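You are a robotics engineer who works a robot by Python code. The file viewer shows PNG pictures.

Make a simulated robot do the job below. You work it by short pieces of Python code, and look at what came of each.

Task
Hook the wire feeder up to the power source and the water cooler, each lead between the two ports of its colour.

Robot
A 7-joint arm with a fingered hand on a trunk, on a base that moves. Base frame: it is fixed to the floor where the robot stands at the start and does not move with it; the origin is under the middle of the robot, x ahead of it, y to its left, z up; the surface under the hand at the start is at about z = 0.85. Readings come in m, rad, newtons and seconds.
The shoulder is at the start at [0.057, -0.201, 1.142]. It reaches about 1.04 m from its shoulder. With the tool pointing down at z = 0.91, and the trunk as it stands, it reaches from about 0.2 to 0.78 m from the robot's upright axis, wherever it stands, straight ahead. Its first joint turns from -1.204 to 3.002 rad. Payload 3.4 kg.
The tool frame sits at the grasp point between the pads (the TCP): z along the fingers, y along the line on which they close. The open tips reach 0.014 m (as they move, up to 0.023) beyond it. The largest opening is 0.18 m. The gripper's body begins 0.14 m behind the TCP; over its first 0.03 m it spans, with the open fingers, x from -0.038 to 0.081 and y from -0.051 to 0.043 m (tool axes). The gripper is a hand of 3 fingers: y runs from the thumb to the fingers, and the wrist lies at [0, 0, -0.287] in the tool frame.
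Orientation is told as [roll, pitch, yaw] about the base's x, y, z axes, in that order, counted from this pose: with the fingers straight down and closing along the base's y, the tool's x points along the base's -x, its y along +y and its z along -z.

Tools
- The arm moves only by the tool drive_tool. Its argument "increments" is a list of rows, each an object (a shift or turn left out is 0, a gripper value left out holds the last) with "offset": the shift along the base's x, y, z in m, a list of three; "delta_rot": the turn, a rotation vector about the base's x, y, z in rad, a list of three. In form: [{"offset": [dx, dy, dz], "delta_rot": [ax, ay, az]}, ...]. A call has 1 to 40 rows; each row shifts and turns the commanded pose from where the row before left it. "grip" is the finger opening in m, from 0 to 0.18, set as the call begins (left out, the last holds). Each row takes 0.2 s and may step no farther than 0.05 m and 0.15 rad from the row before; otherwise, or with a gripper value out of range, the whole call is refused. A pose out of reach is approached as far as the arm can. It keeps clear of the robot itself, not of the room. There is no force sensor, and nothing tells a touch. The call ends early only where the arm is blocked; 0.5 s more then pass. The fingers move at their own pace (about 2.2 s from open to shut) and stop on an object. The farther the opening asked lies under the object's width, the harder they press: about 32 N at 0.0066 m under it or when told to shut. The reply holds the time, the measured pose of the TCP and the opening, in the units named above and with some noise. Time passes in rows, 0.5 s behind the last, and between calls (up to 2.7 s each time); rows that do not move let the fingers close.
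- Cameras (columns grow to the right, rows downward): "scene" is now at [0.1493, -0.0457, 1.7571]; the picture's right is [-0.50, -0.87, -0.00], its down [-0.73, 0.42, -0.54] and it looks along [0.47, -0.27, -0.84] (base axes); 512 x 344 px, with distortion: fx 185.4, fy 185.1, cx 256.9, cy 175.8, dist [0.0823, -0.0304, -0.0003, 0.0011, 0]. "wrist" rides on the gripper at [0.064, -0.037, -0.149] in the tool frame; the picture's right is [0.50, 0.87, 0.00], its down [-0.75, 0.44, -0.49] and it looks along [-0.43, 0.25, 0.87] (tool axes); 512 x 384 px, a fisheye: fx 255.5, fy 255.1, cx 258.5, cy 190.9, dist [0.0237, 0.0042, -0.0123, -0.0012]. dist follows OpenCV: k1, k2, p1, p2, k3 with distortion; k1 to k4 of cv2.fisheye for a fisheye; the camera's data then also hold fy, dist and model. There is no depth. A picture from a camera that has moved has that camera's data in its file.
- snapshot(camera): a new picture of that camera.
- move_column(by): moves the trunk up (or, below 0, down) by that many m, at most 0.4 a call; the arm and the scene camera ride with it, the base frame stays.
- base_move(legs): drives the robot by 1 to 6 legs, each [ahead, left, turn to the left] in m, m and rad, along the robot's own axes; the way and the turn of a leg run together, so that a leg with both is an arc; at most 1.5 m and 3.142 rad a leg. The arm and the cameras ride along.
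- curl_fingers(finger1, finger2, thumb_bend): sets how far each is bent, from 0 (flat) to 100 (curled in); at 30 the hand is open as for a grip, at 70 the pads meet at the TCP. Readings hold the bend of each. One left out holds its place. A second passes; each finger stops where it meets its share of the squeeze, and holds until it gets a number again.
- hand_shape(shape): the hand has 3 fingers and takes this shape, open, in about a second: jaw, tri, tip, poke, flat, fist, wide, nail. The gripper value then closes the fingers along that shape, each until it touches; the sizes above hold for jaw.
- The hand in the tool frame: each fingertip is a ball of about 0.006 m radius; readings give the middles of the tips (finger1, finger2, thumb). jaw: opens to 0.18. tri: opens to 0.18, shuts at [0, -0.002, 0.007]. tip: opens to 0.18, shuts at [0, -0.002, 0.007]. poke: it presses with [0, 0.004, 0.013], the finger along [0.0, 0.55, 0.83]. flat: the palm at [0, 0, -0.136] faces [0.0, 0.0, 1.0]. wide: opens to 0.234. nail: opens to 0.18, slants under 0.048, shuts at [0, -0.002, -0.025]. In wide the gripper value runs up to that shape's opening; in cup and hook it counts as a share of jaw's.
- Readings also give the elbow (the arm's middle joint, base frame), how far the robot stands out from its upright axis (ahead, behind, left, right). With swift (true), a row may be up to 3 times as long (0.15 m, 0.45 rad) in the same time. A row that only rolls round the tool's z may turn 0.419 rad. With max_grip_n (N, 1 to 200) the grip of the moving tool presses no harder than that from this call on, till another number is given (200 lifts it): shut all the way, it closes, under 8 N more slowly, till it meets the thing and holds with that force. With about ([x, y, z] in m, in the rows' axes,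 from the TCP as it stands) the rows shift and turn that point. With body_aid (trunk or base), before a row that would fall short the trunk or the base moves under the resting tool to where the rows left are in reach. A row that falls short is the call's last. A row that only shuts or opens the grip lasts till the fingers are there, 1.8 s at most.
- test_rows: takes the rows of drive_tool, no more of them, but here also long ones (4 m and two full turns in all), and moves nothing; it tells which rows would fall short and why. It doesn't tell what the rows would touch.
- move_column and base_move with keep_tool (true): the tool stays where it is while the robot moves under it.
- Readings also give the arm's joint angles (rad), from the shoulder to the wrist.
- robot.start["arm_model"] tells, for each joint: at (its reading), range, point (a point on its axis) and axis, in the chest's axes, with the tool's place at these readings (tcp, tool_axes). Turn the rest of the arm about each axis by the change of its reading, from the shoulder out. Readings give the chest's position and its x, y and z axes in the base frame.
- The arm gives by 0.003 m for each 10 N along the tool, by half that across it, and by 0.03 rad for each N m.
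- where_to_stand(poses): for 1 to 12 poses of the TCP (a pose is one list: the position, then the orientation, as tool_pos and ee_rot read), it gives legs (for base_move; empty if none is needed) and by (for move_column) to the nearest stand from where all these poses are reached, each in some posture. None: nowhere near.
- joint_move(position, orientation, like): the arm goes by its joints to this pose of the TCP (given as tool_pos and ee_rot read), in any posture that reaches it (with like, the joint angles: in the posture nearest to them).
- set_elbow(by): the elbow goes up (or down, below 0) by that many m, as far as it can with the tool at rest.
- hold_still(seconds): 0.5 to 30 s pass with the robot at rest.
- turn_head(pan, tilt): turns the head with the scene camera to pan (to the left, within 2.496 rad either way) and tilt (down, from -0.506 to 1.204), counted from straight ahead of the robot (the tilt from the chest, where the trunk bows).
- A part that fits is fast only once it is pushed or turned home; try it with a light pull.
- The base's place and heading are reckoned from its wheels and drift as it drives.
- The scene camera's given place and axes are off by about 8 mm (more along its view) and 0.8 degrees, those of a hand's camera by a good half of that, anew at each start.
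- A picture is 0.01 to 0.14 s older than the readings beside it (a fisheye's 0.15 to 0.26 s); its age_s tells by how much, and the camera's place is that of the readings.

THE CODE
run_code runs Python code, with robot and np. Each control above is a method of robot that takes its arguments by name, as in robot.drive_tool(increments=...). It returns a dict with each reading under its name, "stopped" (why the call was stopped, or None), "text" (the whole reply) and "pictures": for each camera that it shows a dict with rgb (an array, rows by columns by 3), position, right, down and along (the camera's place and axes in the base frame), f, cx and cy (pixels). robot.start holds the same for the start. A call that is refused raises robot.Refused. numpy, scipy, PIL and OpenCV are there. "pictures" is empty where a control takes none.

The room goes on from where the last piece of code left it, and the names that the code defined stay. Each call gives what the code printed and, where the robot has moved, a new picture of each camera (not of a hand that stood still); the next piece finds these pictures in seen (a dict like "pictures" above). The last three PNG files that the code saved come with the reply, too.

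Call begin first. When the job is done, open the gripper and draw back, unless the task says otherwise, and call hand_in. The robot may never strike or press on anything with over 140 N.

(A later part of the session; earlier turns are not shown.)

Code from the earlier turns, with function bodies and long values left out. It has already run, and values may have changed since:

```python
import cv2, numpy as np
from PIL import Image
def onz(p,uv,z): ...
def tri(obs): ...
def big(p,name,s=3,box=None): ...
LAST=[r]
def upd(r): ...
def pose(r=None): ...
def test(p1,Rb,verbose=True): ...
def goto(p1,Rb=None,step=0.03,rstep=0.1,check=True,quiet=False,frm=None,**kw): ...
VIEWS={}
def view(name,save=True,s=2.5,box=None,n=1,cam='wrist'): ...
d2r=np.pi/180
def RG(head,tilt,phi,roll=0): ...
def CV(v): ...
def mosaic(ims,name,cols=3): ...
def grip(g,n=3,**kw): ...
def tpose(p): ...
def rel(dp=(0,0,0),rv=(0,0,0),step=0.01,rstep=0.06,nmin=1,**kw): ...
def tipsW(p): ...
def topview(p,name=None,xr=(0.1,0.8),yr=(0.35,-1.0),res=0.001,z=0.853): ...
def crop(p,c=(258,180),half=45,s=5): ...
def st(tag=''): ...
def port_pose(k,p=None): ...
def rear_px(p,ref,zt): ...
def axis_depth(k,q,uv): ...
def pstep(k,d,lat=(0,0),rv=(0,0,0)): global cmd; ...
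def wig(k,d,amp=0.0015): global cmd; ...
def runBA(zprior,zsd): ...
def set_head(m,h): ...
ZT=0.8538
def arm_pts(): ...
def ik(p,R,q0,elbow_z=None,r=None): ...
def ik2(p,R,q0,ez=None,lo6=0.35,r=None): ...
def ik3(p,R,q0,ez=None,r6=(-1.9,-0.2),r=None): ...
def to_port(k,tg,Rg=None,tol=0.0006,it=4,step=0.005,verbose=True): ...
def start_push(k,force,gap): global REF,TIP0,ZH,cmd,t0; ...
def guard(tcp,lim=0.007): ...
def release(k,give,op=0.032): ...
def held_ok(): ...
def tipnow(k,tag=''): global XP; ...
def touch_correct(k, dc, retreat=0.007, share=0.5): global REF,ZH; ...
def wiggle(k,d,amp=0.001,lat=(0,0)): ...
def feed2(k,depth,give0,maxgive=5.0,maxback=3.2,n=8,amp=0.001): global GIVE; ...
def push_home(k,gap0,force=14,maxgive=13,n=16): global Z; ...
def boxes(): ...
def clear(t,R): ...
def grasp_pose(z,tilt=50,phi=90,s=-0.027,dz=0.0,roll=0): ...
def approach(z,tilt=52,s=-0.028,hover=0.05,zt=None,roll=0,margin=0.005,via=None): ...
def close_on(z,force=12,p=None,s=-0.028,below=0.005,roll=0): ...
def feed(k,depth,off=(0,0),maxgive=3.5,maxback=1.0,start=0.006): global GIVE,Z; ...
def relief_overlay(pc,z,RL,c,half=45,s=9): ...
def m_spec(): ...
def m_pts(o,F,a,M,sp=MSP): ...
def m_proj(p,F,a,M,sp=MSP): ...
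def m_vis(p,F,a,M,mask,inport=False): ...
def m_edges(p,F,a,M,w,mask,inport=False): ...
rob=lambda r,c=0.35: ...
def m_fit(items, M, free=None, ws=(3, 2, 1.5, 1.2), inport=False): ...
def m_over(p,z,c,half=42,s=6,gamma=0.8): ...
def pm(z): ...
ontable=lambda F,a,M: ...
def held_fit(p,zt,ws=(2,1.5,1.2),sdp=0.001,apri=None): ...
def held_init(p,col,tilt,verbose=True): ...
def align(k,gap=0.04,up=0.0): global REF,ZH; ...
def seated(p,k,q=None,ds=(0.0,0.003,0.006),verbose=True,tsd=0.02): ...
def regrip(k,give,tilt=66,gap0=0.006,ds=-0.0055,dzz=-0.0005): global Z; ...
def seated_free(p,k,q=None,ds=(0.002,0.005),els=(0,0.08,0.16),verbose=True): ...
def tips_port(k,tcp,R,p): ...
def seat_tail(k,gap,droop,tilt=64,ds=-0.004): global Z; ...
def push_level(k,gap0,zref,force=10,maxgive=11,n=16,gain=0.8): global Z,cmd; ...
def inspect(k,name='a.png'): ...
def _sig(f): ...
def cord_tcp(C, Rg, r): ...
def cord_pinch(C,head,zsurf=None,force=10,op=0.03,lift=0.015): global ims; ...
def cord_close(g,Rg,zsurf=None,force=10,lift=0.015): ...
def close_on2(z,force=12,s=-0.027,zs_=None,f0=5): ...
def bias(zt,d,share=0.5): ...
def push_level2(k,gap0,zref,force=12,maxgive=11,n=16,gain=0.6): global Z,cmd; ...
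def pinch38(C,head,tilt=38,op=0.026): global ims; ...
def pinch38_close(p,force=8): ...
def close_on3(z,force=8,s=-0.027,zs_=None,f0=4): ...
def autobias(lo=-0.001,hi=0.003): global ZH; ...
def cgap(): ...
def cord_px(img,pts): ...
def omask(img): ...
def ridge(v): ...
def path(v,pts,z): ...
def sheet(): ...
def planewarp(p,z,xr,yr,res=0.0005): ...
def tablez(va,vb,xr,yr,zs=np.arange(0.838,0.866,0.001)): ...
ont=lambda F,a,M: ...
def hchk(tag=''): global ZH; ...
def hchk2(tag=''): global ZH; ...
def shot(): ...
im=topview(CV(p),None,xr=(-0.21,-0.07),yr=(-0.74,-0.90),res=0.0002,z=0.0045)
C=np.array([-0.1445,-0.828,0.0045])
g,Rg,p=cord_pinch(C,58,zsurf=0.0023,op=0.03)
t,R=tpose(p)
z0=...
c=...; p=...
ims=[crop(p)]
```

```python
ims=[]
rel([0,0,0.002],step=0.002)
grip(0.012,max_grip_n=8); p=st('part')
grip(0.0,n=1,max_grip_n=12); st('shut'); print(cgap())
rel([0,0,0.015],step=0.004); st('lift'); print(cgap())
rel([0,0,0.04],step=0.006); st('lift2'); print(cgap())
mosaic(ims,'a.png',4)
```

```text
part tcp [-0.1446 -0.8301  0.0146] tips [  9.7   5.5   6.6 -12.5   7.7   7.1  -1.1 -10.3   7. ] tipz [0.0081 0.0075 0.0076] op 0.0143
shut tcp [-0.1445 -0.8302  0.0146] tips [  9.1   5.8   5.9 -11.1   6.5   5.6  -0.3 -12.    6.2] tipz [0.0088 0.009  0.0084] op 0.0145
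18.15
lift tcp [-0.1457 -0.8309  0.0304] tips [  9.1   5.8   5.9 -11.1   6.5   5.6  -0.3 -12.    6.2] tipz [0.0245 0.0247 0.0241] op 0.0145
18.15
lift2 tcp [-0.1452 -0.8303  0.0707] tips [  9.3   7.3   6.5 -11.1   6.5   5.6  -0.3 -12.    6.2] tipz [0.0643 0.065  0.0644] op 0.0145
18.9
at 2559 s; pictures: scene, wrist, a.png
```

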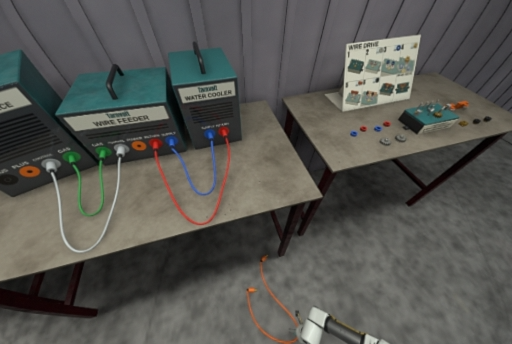

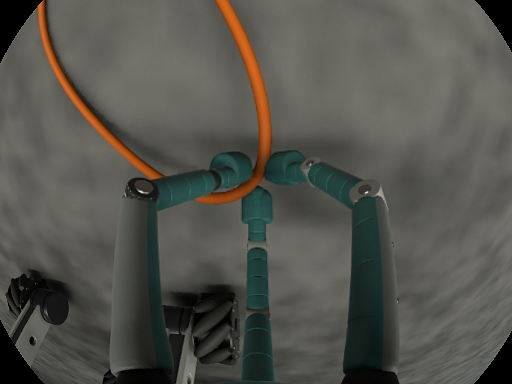

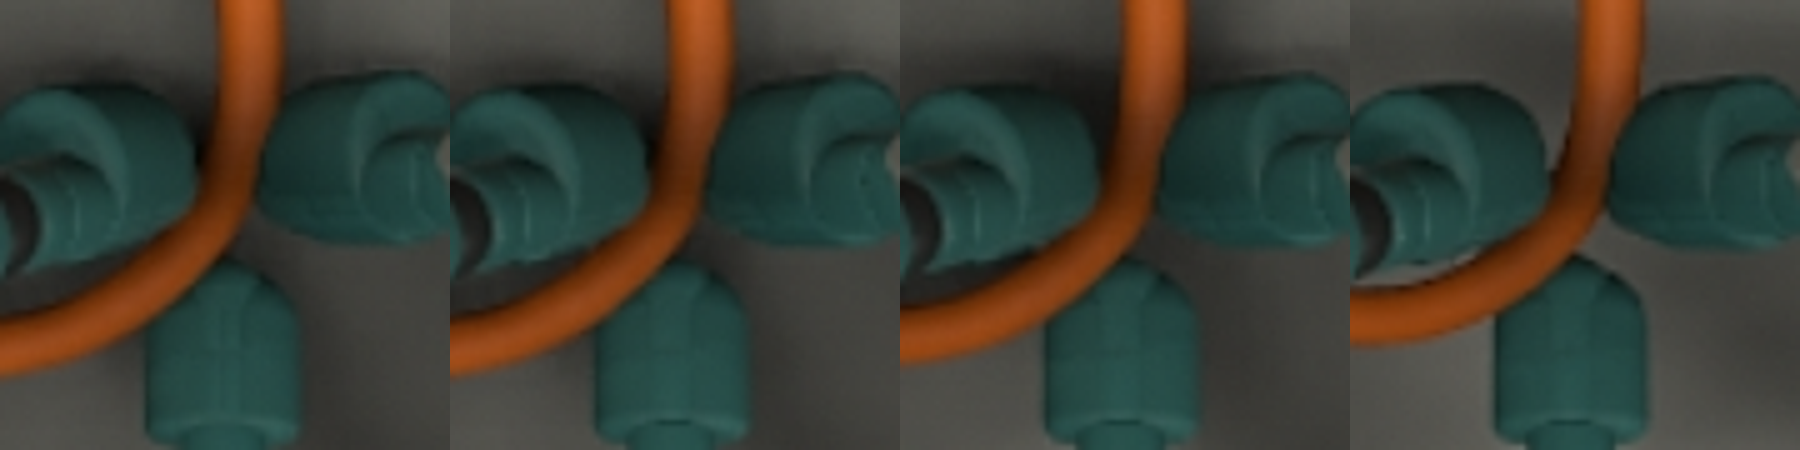

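```python
ims=[]
for p_,R_ in [([-0.11,-0.815,0.18],RG(56,5,90)),([-0.06,-0.80,0.32],RG(54,18,90)),([-0.03,-0.79,0.45],RG(52,28,90)),([-0.03,-0.79,0.60],RG(50,35,90))]:
    goto(p_,R_,step=0.008,rstep=0.03,quiet=True); st(''); print(cgap(),LAST[0]['joint angles'])
    if cgap()<15: break
mosaic(ims,'a.png',4)
```

```text
tcp [-0.1093 -0.8171  0.1818] tips [  9.3   7.3   6.5 -10.8   6.9   7.   -0.3 -12.    6.2] tipz [0.1747 0.1742 0.1766] op 0.0147
19.099999999999998 [0.737, 0.913, -0.88, 1.724, -2.386, 1.066, -0.276]
 tcp [-0.0603 -0.7986  0.3213] tips [  9.3   7.3   6.5 -11.7   7.1   6.9  -0.3 -12.    6.2] tipz [0.3128 0.3126 0.3191] op 0.0142
19.200000000000003 [0.74, 1.126, -0.735, 1.984, -2.14, 0.991, -0.262]
 tcp [-0.0303 -0.7912  0.45  ] tips [  5.3   9.1   5.7 -12.2   6.6   7.6  -0.3 -12.    6.2] tipz [0.4407 0.4402 0.4501] op 0.0142
19.849999999999998 [0.775, 1.335, -0.602, 2.169, -1.913, 0.899, -0.202]
 tcp [-0.0306 -0.7903  0.6003] tips [  4.7   8.7   5.9 -11.4   6.3   7.2  -0.3 -12.    6.2] tipz [0.5905 0.5908 0.6022] op 0.0135
19.5 [0.827, 1.71, -0.485, 2.334, -1.524, 0.696, -0.204]
at 2581 s; pictures: scene, wrist, a.png
```

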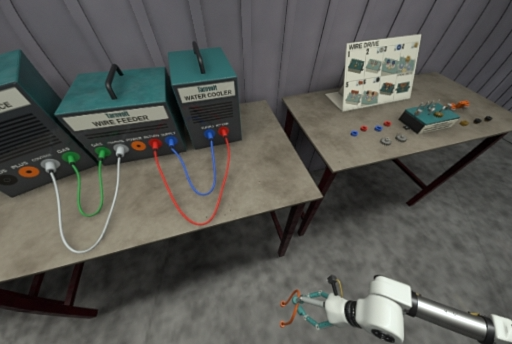

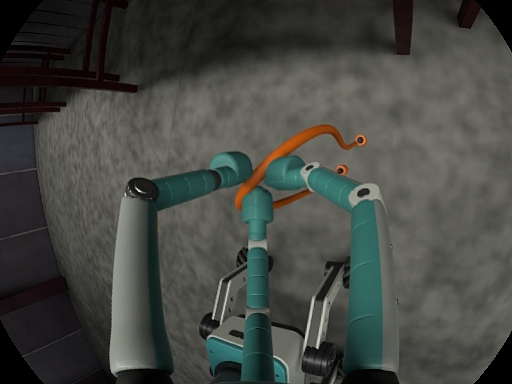

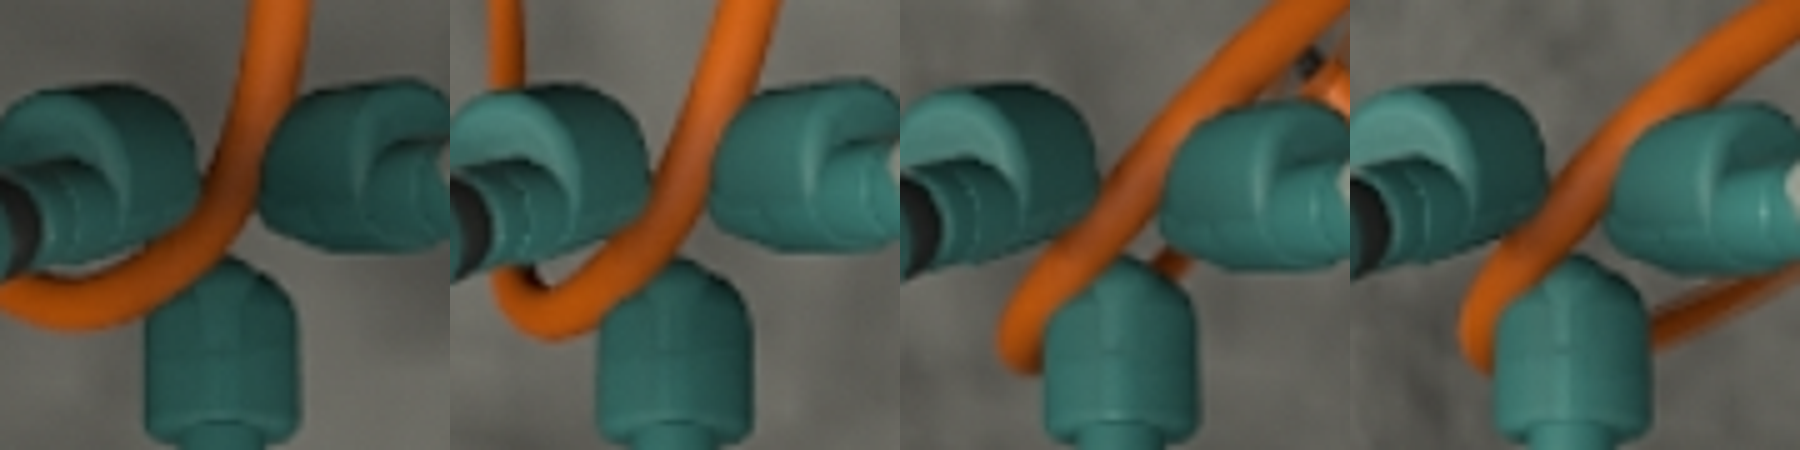

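```python
ims=[]
r=upd(robot.move_column(by=0.25)); print(r['stopped'],r['tool_pos'],r['joint angles'],r['trunk travel left (down, up)'],cgap())
if cgap()>16:
    r=upd(robot.move_column(by=0.24)); print(r['stopped'],r['tool_pos'],r['joint angles'],r['trunk travel left (down, up)'],cgap())
st('')
if cgap()>16:
    goto([-0.03,-0.73,1.28],RG(50,40,90),step=0.012,rstep=0.03); print(cgap())
    goto([-0.02,-0.68,1.46],RG(50,42,90),step=0.012,rstep=0.03); print(cgap()); st('')
upd(robot.turn_head(pan=-0.2,tilt=0.9))
mosaic(ims,'a.png',4)
```

```text
None [-0.03, -0.7897, 0.8486] [0.696, 1.183, -0.55, 1.976, -1.689, 1.159, -0.295] [-0.251, 0.291] 19.5
None [-0.0293, -0.7917, 1.0885] [0.679, 1.105, -0.616, 1.862, -1.702, 1.197, -0.337] [-0.491, 0.051] 19.650000000000002
 tcp [-0.0294 -0.7909  1.09  ] tips [  4.6   9.    4.8 -11.4   6.3   7.2  -0.3 -12.    6.2] tipz [1.0809 1.0804 1.0918] op 0.0134
at [-0.0296 -0.7277  1.2835] err mm [0.4 2.3 3.5] rot err [ 0.004  0.005 -0.003] q [1.087, 0.951, -0.579, 1.892, -1.621, 1.508, -0.075]
19.95
at [-0.0203 -0.6799  1.4581] err mm [-0.3  0.1 -1.9] rot err [-0.    -0.005  0.006] q [1.527, 0.709, -0.632, 1.642, -1.587, 1.747, 0.037]
18.250000000000004
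 tcp [-0.0218 -0.6819  1.4594] tips [  3.6   8.5   5.2 -10.1   6.8   6.5  -0.6 -11.2   7.7] tipz [1.4499 1.45   1.4613] op 0.0132
at 2607 s; pictures: scene, wrist, a.png
```

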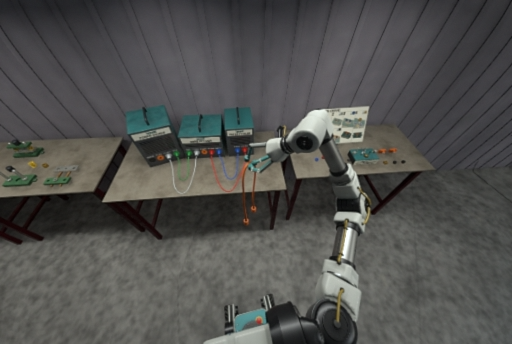

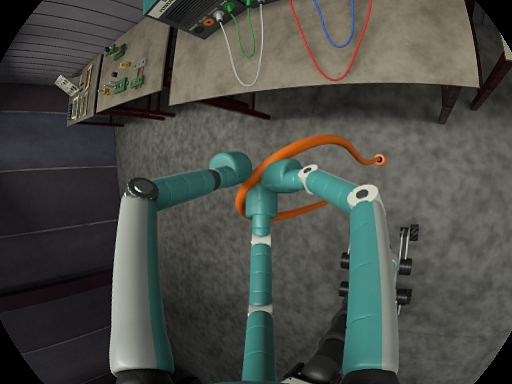

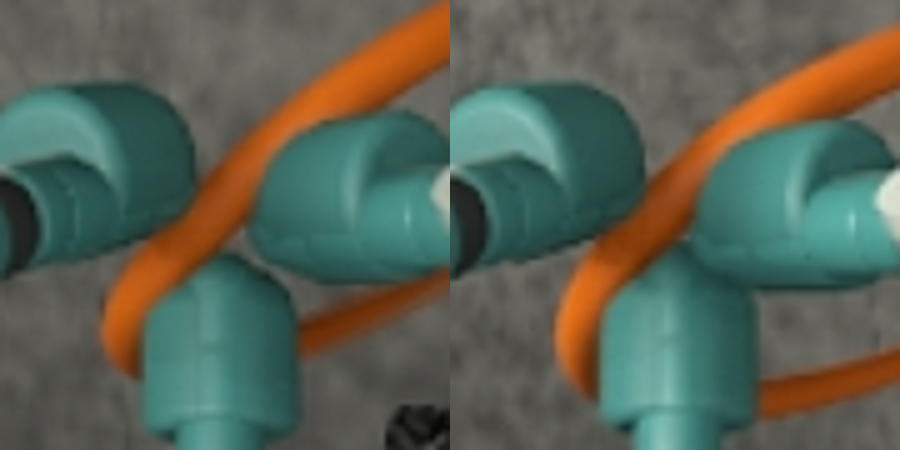

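```python
for leg in ([0,0.32,0],[0,0.315,0]):
    r=upd(robot.base_move(legs=[leg])); print(r['stopped'],r['robot x, y, heading'],cgap())
upd(robot.hold_still(seconds=8))
bx,by_,bh=LAST[0]['robot x, y, heading']
for leg in ([0.23,0,0],):
    r=upd(robot.base_move(legs=[leg])); print(r['stopped'],r['robot x, y, heading'],cgap())
bx,by_,bh=LAST[0]['robot x, y, heading']
r=upd(robot.base_move(legs=[[-0.12-bx,0.05-by_,-bh]])); print(r['stopped'],r['robot x, y, heading'],r['tool_pos'],cgap())
upd(robot.hold_still(seconds=3))
s=view('S',False,cam='scene',n=3); topview(CV(s),'top.png',xr=(0.2,0.75),yr=(0.35,-0.55),res=0.00075,z=ZT+0.012);
```

```text
None [-0.5818, -0.2634, 0.011] 18.65
None [-0.5895, 0.0448, 0.016] 18.65
None [-0.3639, 0.0539, 0.025] 18.8
None [-0.1163, 0.0463, 0.002] [0.4413, -0.0762, 1.458] 18.950000000000003
at 2635 s; pictures: scene, wrist, top.png
```

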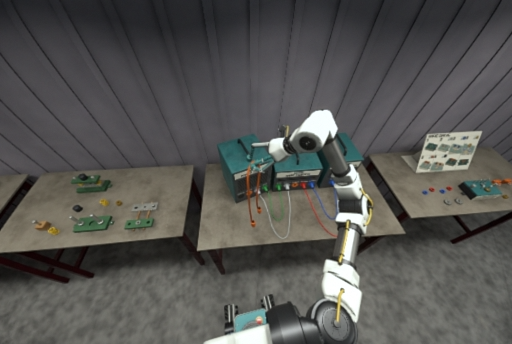

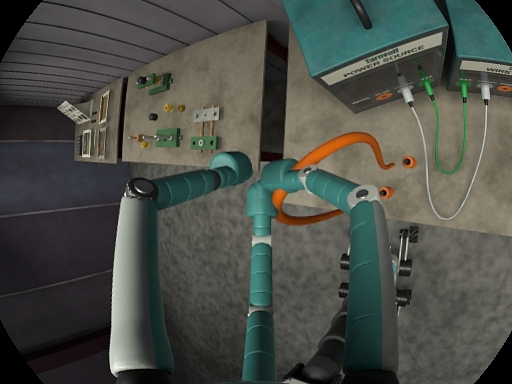

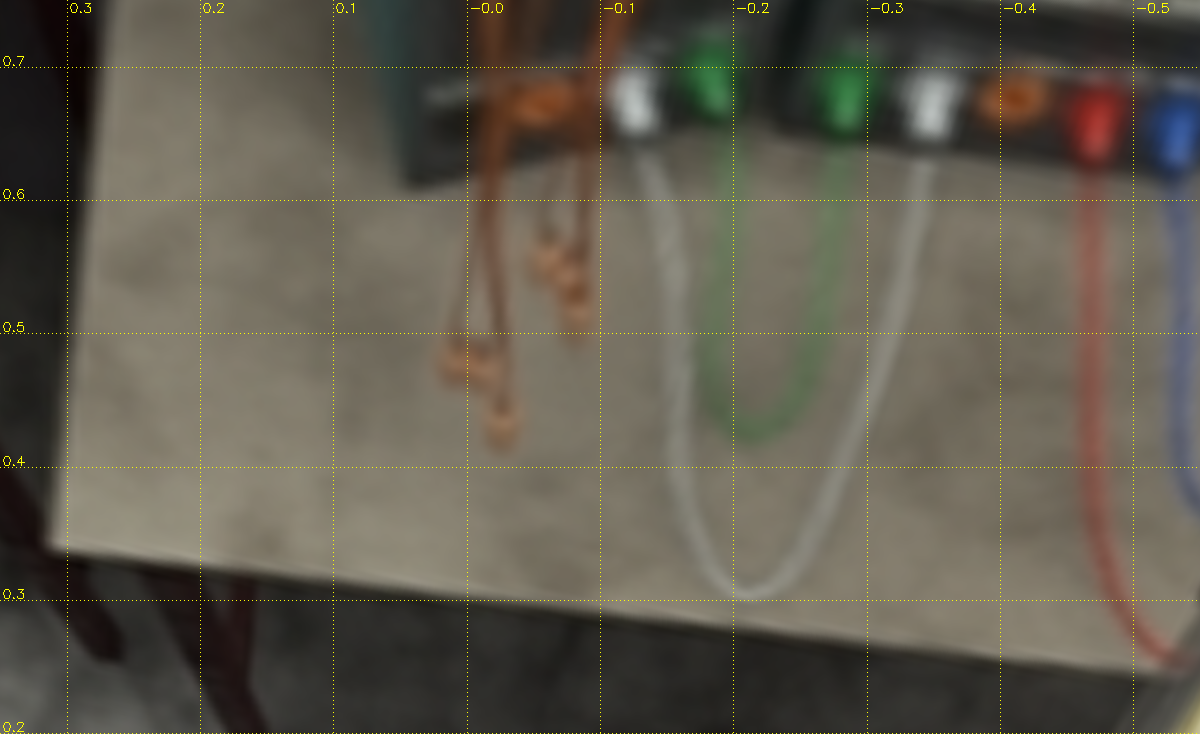

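```python
p=view('w',False,n=2); print(np.round(np.array(LAST[0]['fingertips'])*1000,1),LAST[0]['bend'],LAST[0]['opening'])
big(p,'a.png',6,(200,110,360,250))
s=view('S',False,cam='scene',n=1); big(s,'b.png',9,(225,125,305,200))
```

```text
[[  3.6   8.5   5.2]
 [ -4.8   7.4   5.1]
 [ -0.1 -11.    5.9]] [70.0, 70.0, 67.0] 0.0125
at 2642 s; pictures: scene, wrist, a.png, b.png
```

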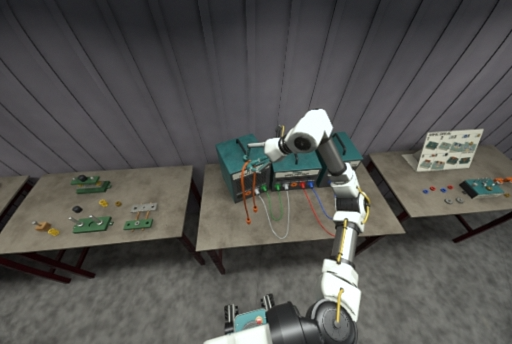

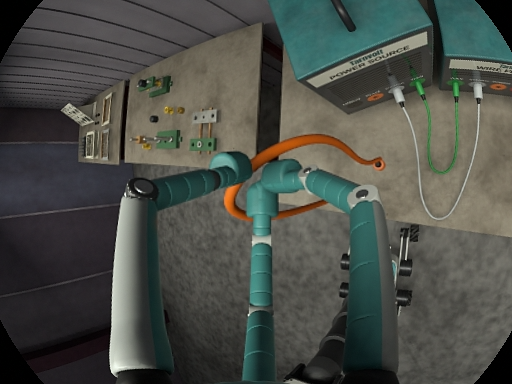

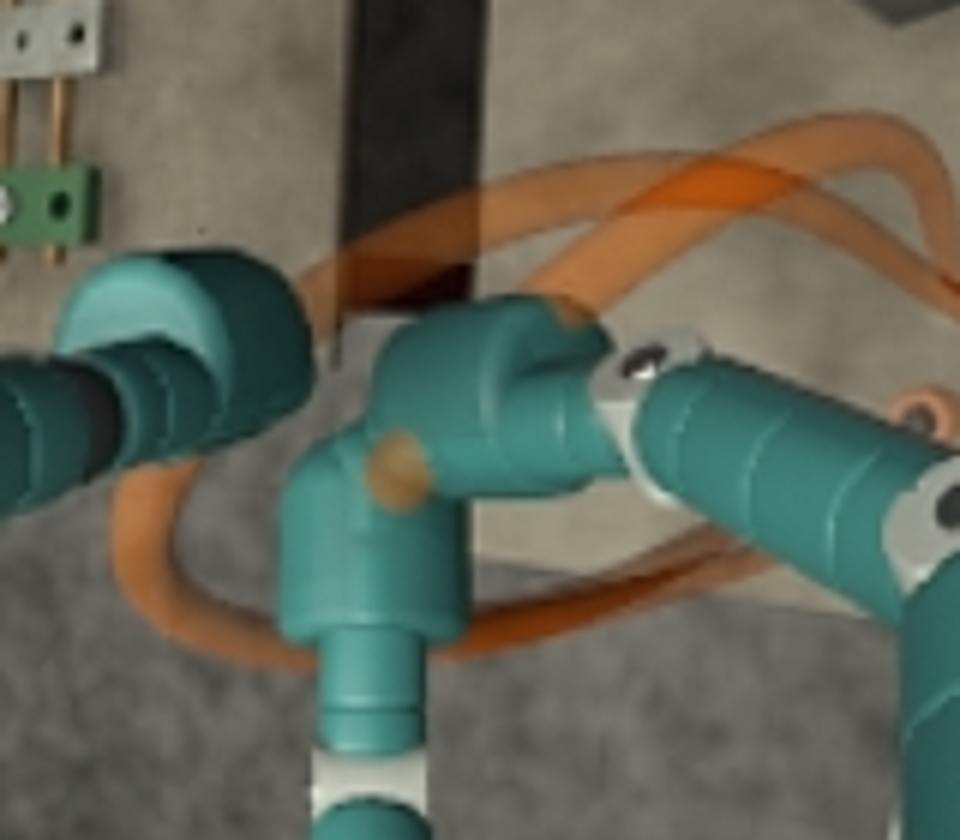

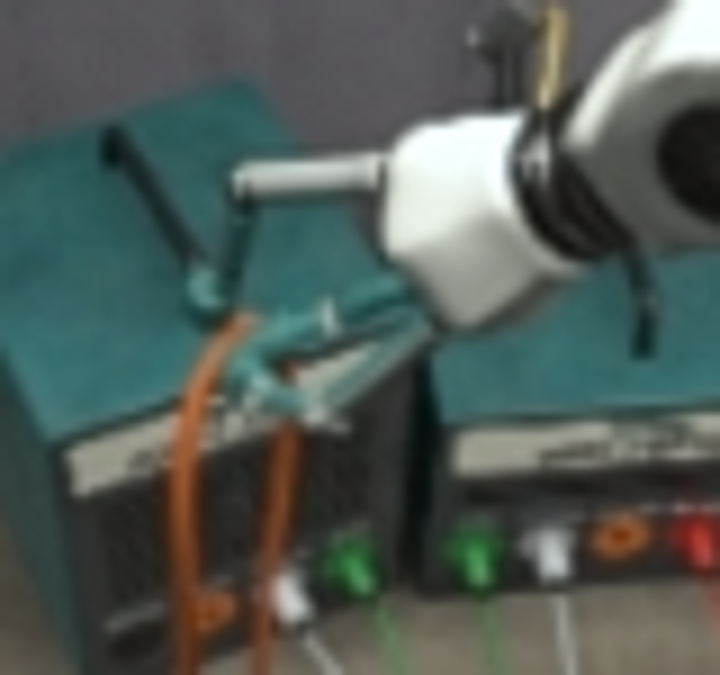

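```python
upd(robot.hold_still(seconds=6))
hd=62; u=np.array([np.cos(hd*d2r),np.sin(hd*d2r),0]); Rl=RG(hd,40,90)
S0=np.array([0.62,0.215,0]); print(test(S0+[0,0,1.40],Rl))
goto([0.52,0.08,1.43],RG(56,41,90),step=0.005,rstep=0.02); print(cgap())
goto(S0+[0,0,1.40],Rl,step=0.004,rstep=0.02); upd(robot.hold_still(seconds=30)); upd(robot.hold_still(seconds=10)); print(cgap())
w=view('w',False,n=2); s=view('S',False,cam='scene',n=2)
big(w,'c.png',3,(200,80,460,260)); big(s,'b.png',6,(175,130,295,240))
```

```text
True
at [0.5205 0.0827 1.4301] err mm [0.5 2.7 0.1] rot err [ 0.005 -0.002 -0.004] q [1.569, 0.412, -0.782, 1.351, -1.712, 1.618, -0.091]
18.950000000000003
at [0.6191 0.2138 1.3988] err mm [-0.9 -1.2 -1.2] rot err [ 0.003 -0.001  0.005] q [1.679, 0.024, -0.867, 0.677, -1.765, 1.454, -0.463]
18.950000000000003
at 2711 s; pictures: scene, wrist, c.png, b.png
```

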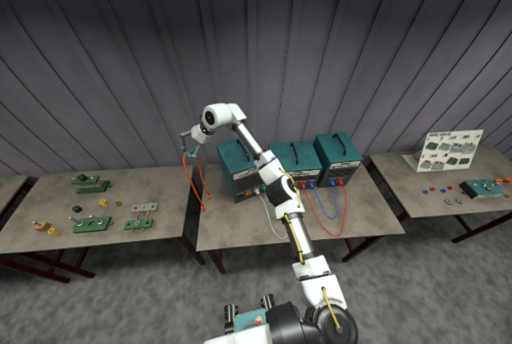

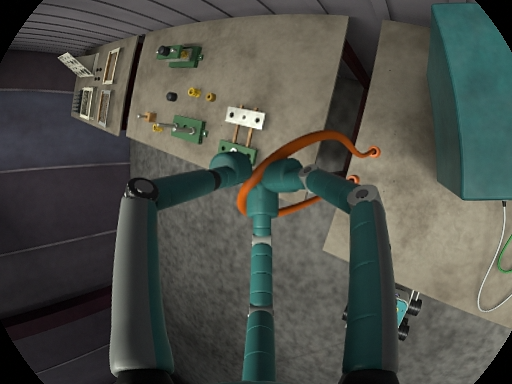

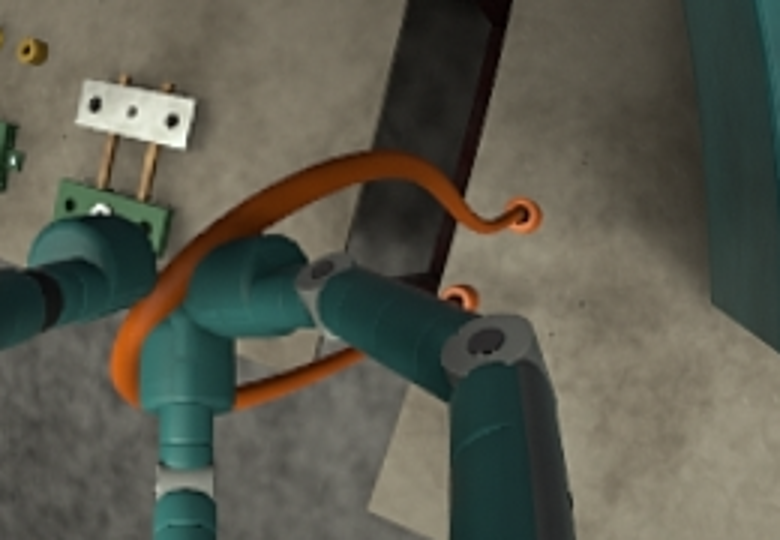

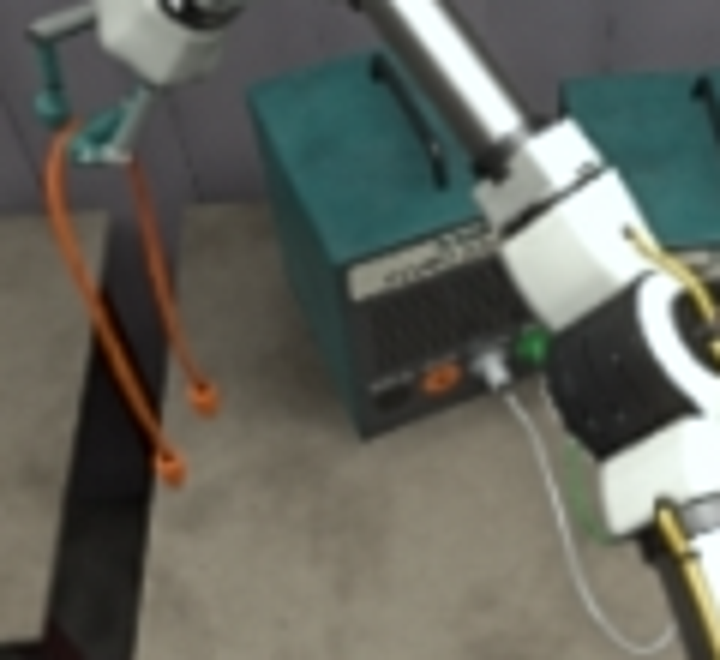

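```python
w=CV(VIEWS['w']); s=CV(VIEWS['S'])
print(tri([(w,(200+524/3,80+215/3)),(s,(175+204/6,130+400/6))]),tri([(w,(200+461/3,80+302/3)),(s,(175+171/6,130+470/6))]))
print(np.round(onz(s,(175+363/6,130+437/6),ZT),3),'PS corner; left edge',np.round(onz(s,(175+152/6,130+500/6),ZT),3),np.round(onz(s,(175+167/6,130+350/6),ZT),3))
```

```text
(array([0.6582, 0.2097, 0.9251]), [array([-2.2, -0.3]), array([ 0.8, -0.1])]) (array([0.579 , 0.2491, 0.9194]), [array([-2.2, -0.4]), array([ 0.9, -0.1])])
[0.615 0.046 0.854] PS corner; left edge [0.584 0.29  0.854] [0.789 0.269 0.854]
at 2711 s; pictures: none, as the robot has not moved
```

```python
L=[];W=[]
def shot():
    s=view('S',False,cam='scene'); L.append(s['rgb'][178:248,193:253]); w=view('w',False); W.append(w['rgb'][70:210,280:400])
goto(S0+[0,0,1.358],Rl,step=0.003,rstep=0.02,quiet=True)
for d,z_ in [(0.025,1.349),(0.06,1.346),(0.09,1.343),(0.12,1.340),(0.15,1.336)]:
    goto(S0-u*d+[0,0,z_],Rl,step=0.004,rstep=0.02,quiet=True); shot(); print(d,cgap(),pose()[0])
sheet()
s=view('S',False,cam='scene',n=3); topview(CV(s),'top.png',xr=(0.2,0.75),yr=(0.35,-0.55),res=0.00075,z=ZT+0.012);
```

```text
0.025 17.95 [0.6086 0.1929 1.3497]
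0.06 18.349999999999998 [0.5919 0.1626 1.3461]
0.09 18.450000000000003 [0.5763 0.1341 1.343 ]
0.12 17.95 [0.564  0.1105 1.3392]
0.15 18.2 [0.5509 0.0814 1.3369]
at 2733 s; pictures: scene, wrist, a.png, top.png
```

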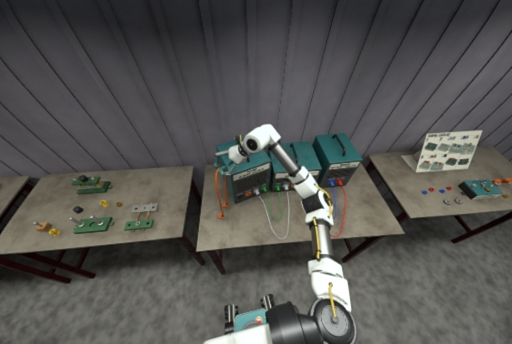

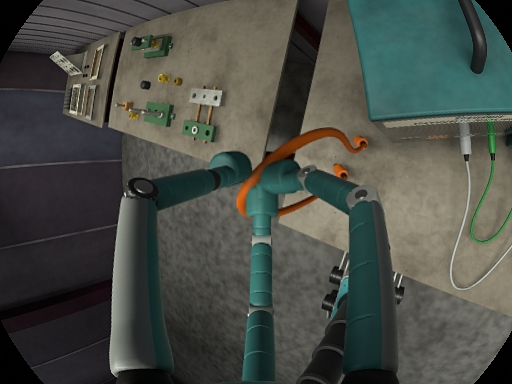

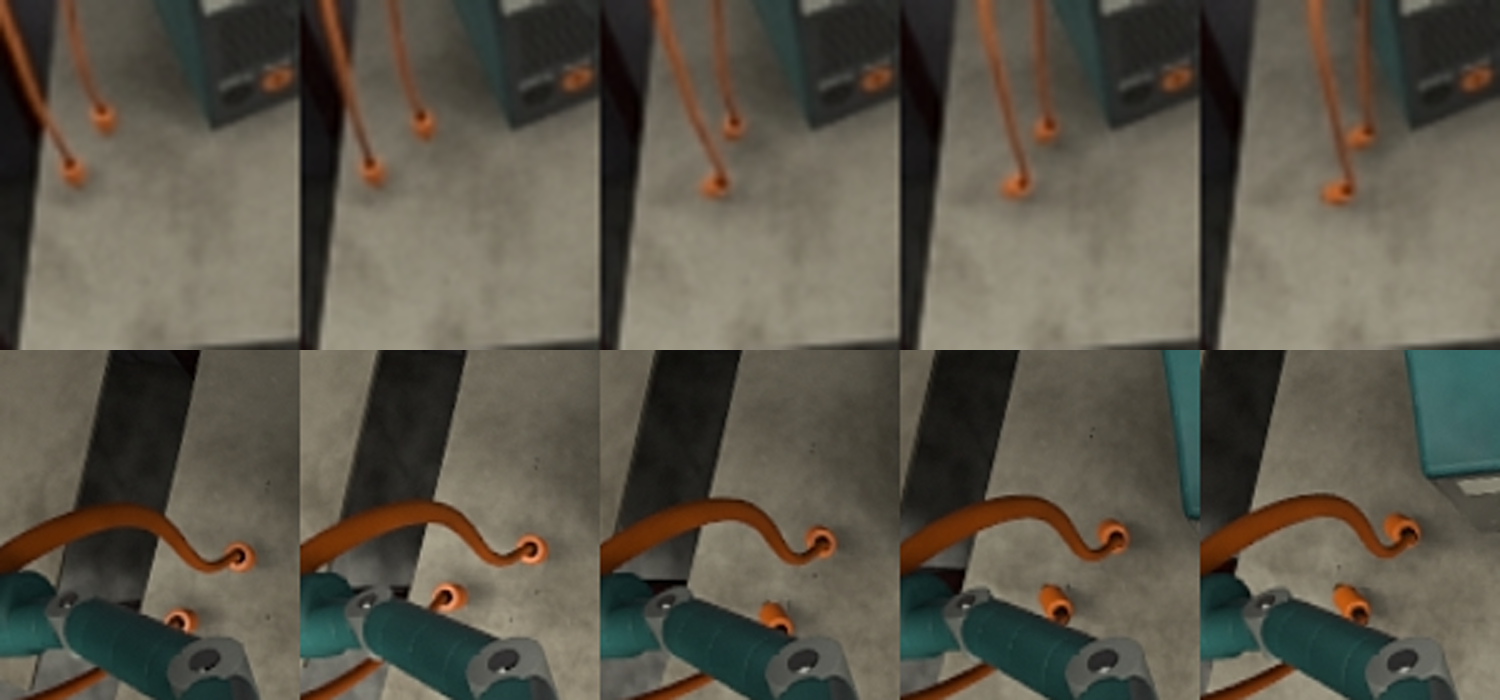

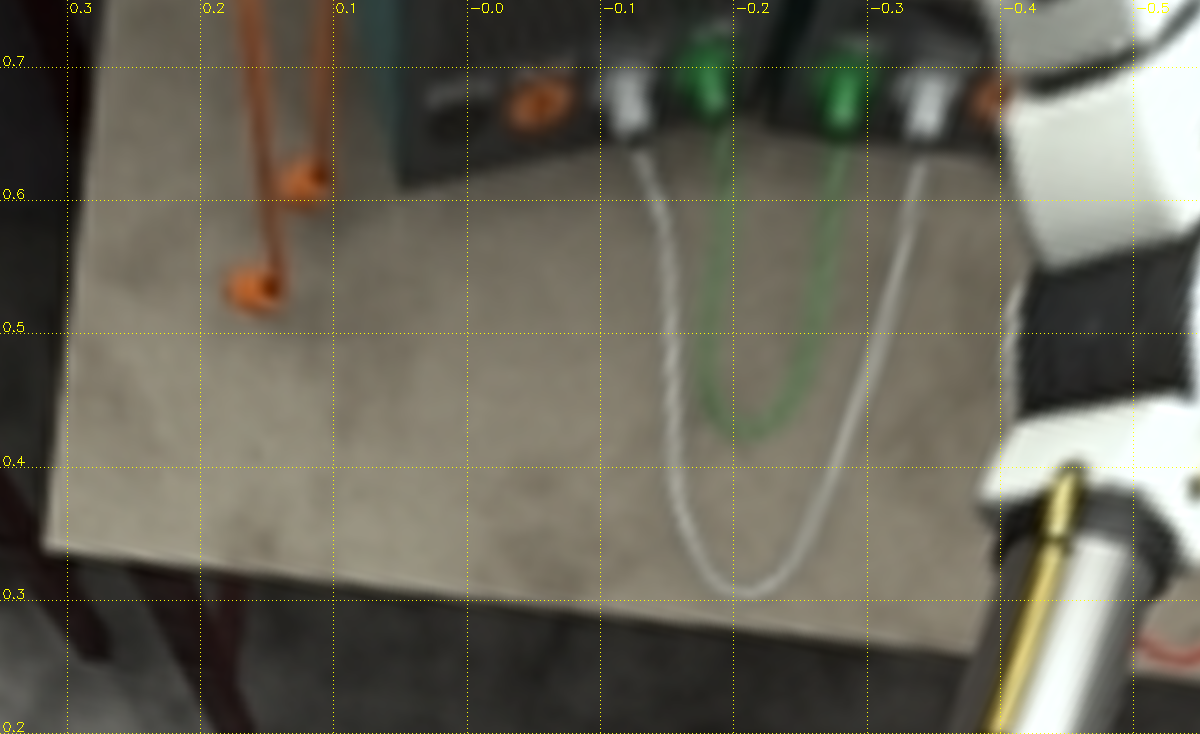

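```python
L=[];W=[]
def shot():
    s=view('S',False,cam='scene'); L.append(s['rgb'][180:250,200:260]); w=view('w',False); W.append(w['rgb'][70:210,260:380])
hd=58; u=np.array([np.cos(hd*d2r),np.sin(hd*d2r),0]); S1=np.array([0.5509,0.0814,0])
for d,z_ in [(0.04,1.330),(0.065,1.314),(0.095,1.298),(0.14,1.289),(0.18,1.278)]:
    goto(S1-u*d+[0,0,z_],RG(61,40,90),step=0.004,rstep=0.02,quiet=True); shot(); print(d,cgap(),pose()[0])
sheet()
s=view('S',False,cam='scene',n=3); topview(CV(s),'top.png',xr=(0.2,0.75),yr=(0.35,-0.55),res=0.00075,z=ZT+0.012);
```

```text
0.04 18.2 [0.5285 0.0466 1.3294]
0.065 18.2 [0.5176 0.027  1.3141]
0.095 18.2 [0.4998 0.0011 1.2971]
0.14 18.9 [ 0.4767 -0.0376  1.2895]
0.18 18.9 [ 0.4561 -0.0719  1.2784]
at 2752 s; pictures: scene, wrist, a.png, top.png
```

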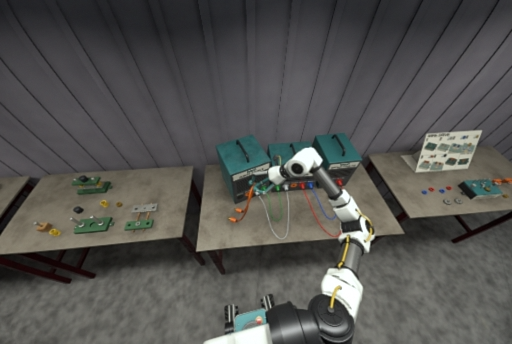

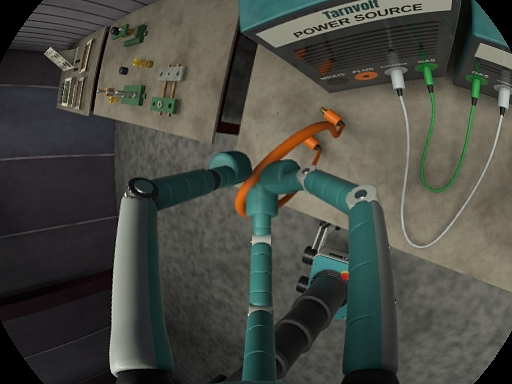

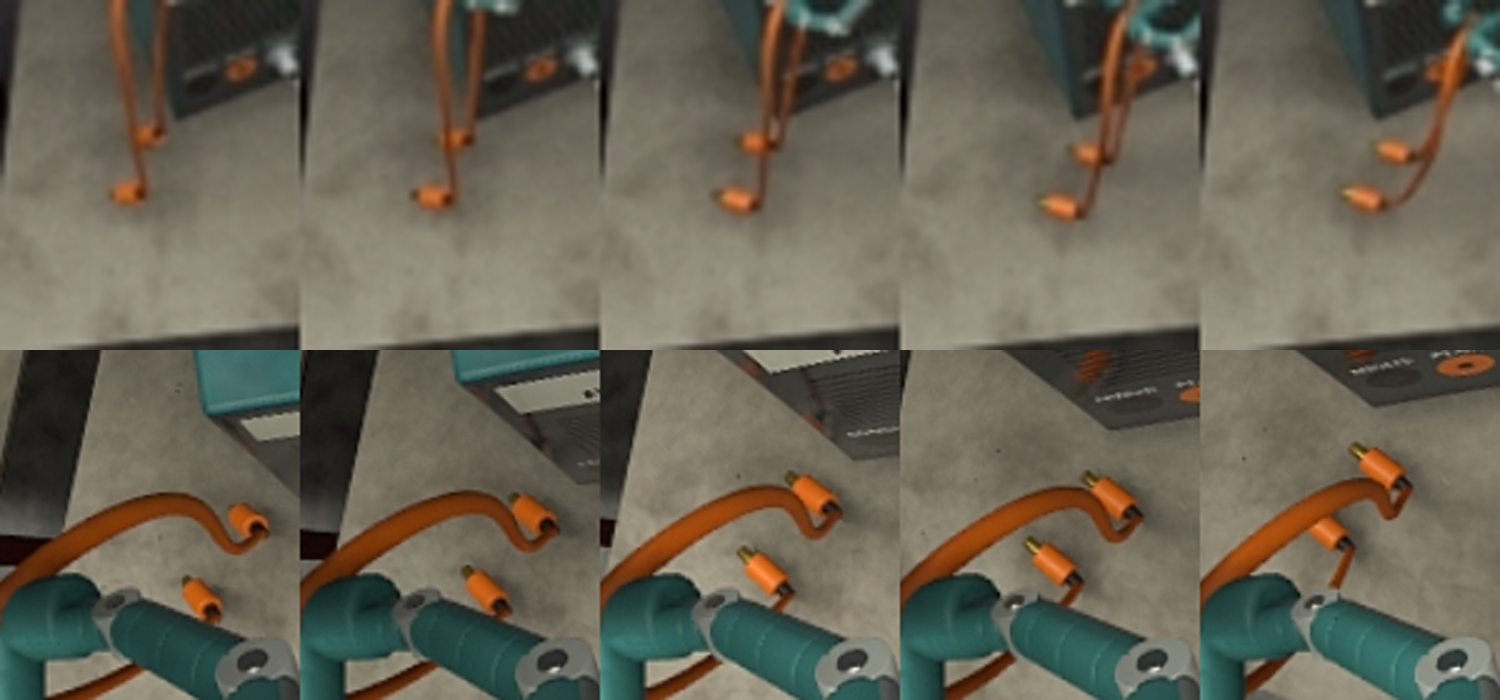

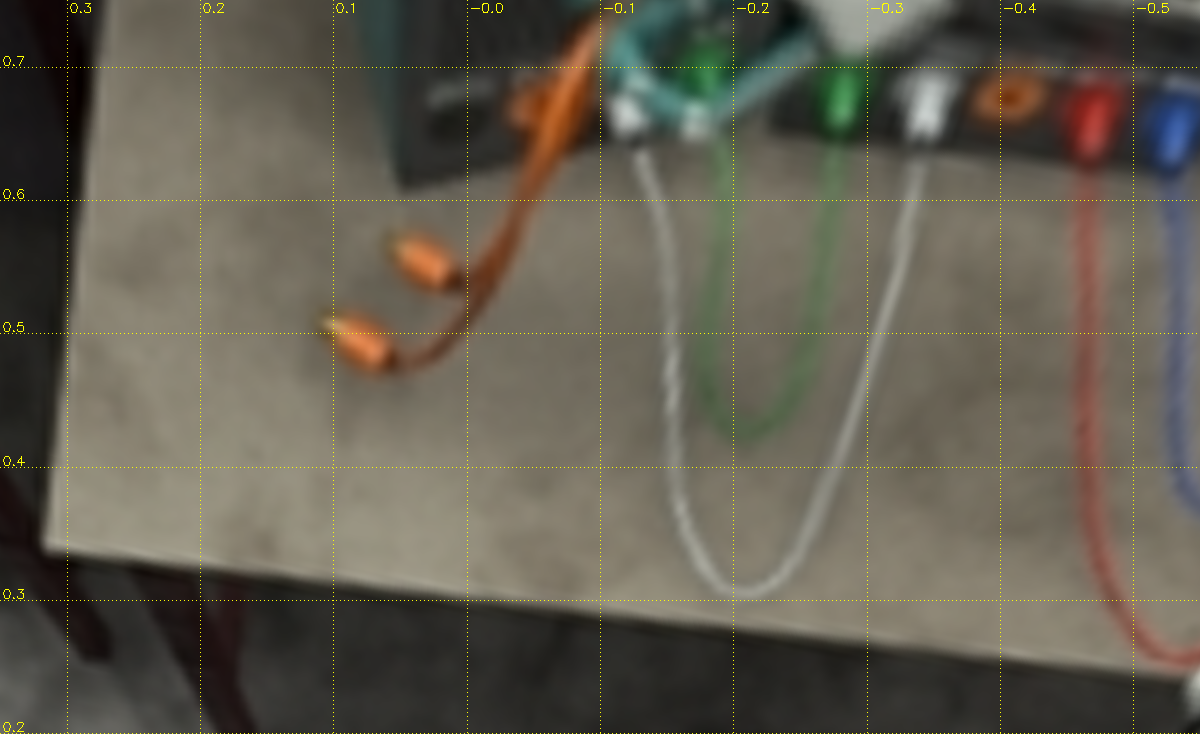

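```python
L=[];W=[]
def shot():
    s=view('S',False,cam='scene'); L.append(s['rgb'][185:255,215:275]); w=view('w',False); W.append(w['rgb'][30:170,220:340])
slv=np.array([0.506,0.025,0.866]); WP=[]
for th,R_,tl,hd,h_ in [(22,0.429,38,66,63),(30,0.429,35,69,65),(38,0.428,31,71,66),(46,0.427,27,73,67),(54,0.426,22,74,68),(63,0.424,16,75,68),(71,0.422,11,75,68),(78,0.421,7,75,68),(83,0.42,4,75,68)]:
    u=np.array([np.cos(hd*d2r),np.sin(hd*d2r),0]); WP.append((slv+R_*(np.cos(th*d2r)*np.array([0,0,1])-np.sin(th*d2r)*u),RG(h_,tl,90))); print(WP[-1][0])
for i in range(4):
    goto(*WP[i],step=0.005,rstep=0.02,quiet=True); shot(); print(cgap(),pose()[0],LAST[0]['joint angles'])
sheet()
s=view('S',False,cam='scene',n=3); topview(CV(s),'top.png',xr=(0.2,0.75),yr=(0.35,-0.55),res=0.00075,z=ZT+0.012);
```

```text
[ 0.4406 -0.1218  1.2638]
[ 0.4291 -0.1753  1.2375]
[ 0.4202 -0.2241  1.2033]
[ 0.4162 -0.2687  1.1626]
[ 0.411  -0.3063  1.1164]
[ 0.4082 -0.3399  1.0585]
[ 0.4027 -0.3604  1.0034]
[ 0.3994 -0.3728  0.9535]
[ 0.3981 -0.3777  0.9172]
19.0 [ 0.4421 -0.1209  1.264 ] [1.052, 0.937, -0.595, 1.723, -1.517, 1.55, -0.442]
19.0 [ 0.4276 -0.1755  1.239 ] [0.979, 1.035, -0.567, 1.693, -1.461, 1.569, -0.602]
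19.0 [ 0.4201 -0.2231  1.2024] [0.902, 1.115, -0.565, 1.665, -1.457, 1.566, -0.717]
19.05 [ 0.4165 -0.2691  1.1631] [0.864, 1.152, -0.59, 1.597, -1.485, 1.587, -0.843]
at 2769 s; pictures: scene, wrist, a.png, top.png
```

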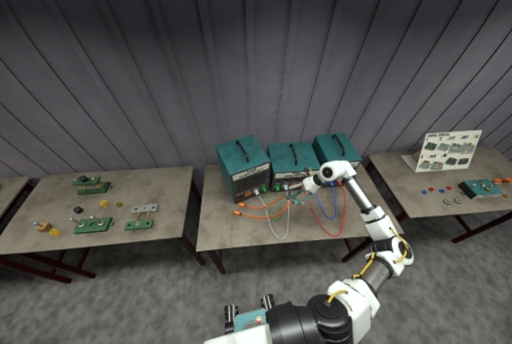

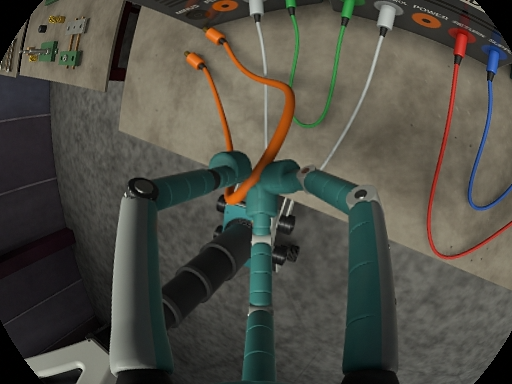

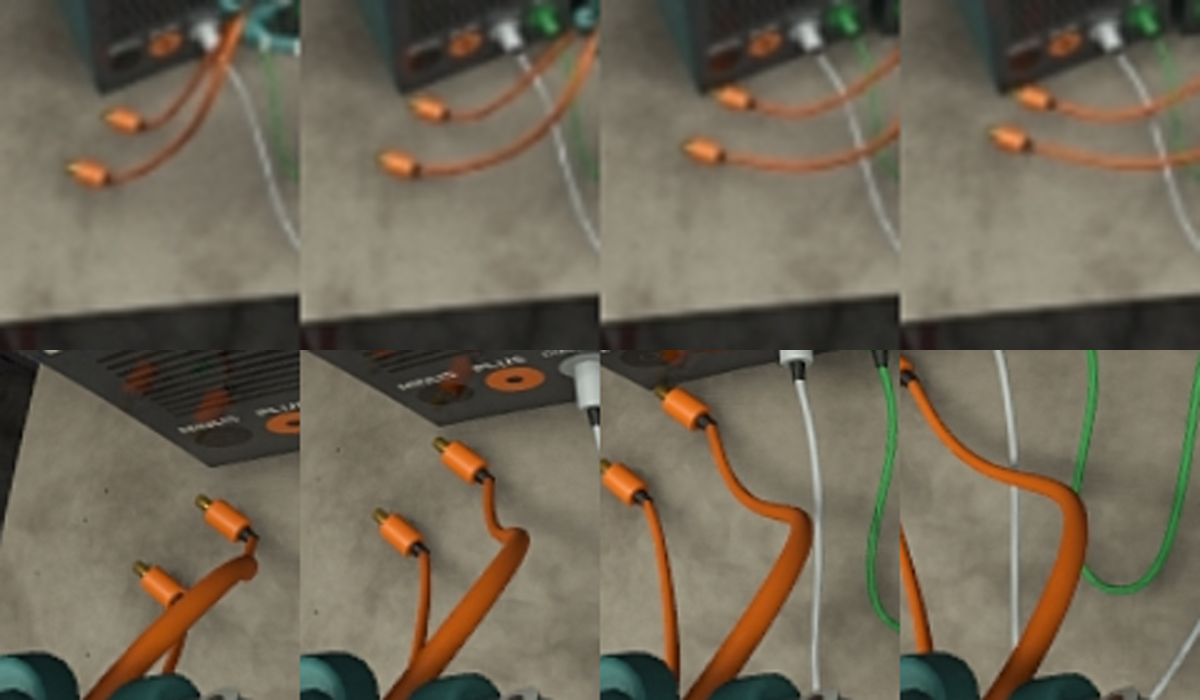

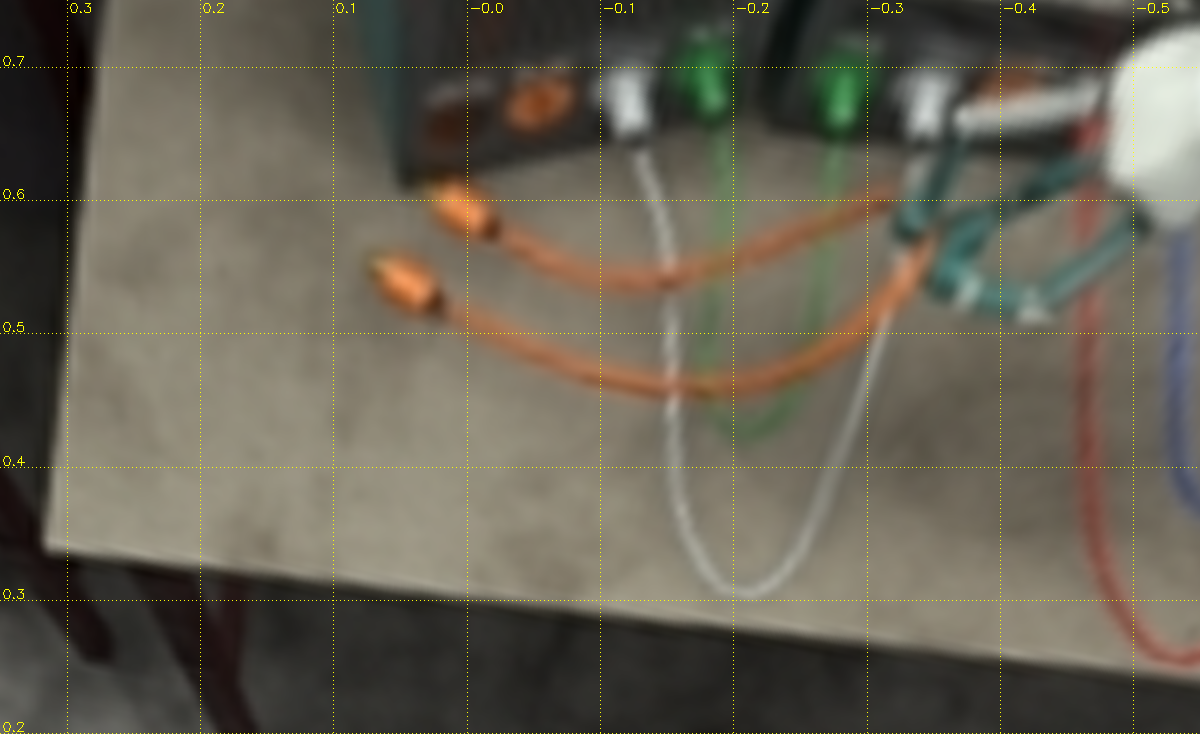

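```python
L=[];W=[]
for p_,h_ in [([0.395,-0.272,1.163],73),([0.375,-0.272,1.163],80)]:
    goto(p_,RG(h_,27,90),step=0.004,rstep=0.02,quiet=True); shot(); print(cgap(),pose()[0],LAST[0]['joint angles'])
sheet()
s=view('S',False,cam='scene',n=3); topview(CV(s),'top.png',xr=(0.2,0.75),yr=(0.35,-0.55),res=0.00075,z=ZT+0.012);
```

```text
19.0 [ 0.3947 -0.2726  1.1626] [0.831, 1.189, -0.576, 1.62, -1.435, 1.6, -0.946]
19.0 [ 0.3743 -0.2715  1.1634] [0.81, 1.21, -0.569, 1.637, -1.393, 1.627, -1.056]
at 2776 s; pictures: scene, wrist, a.png, top.png
```

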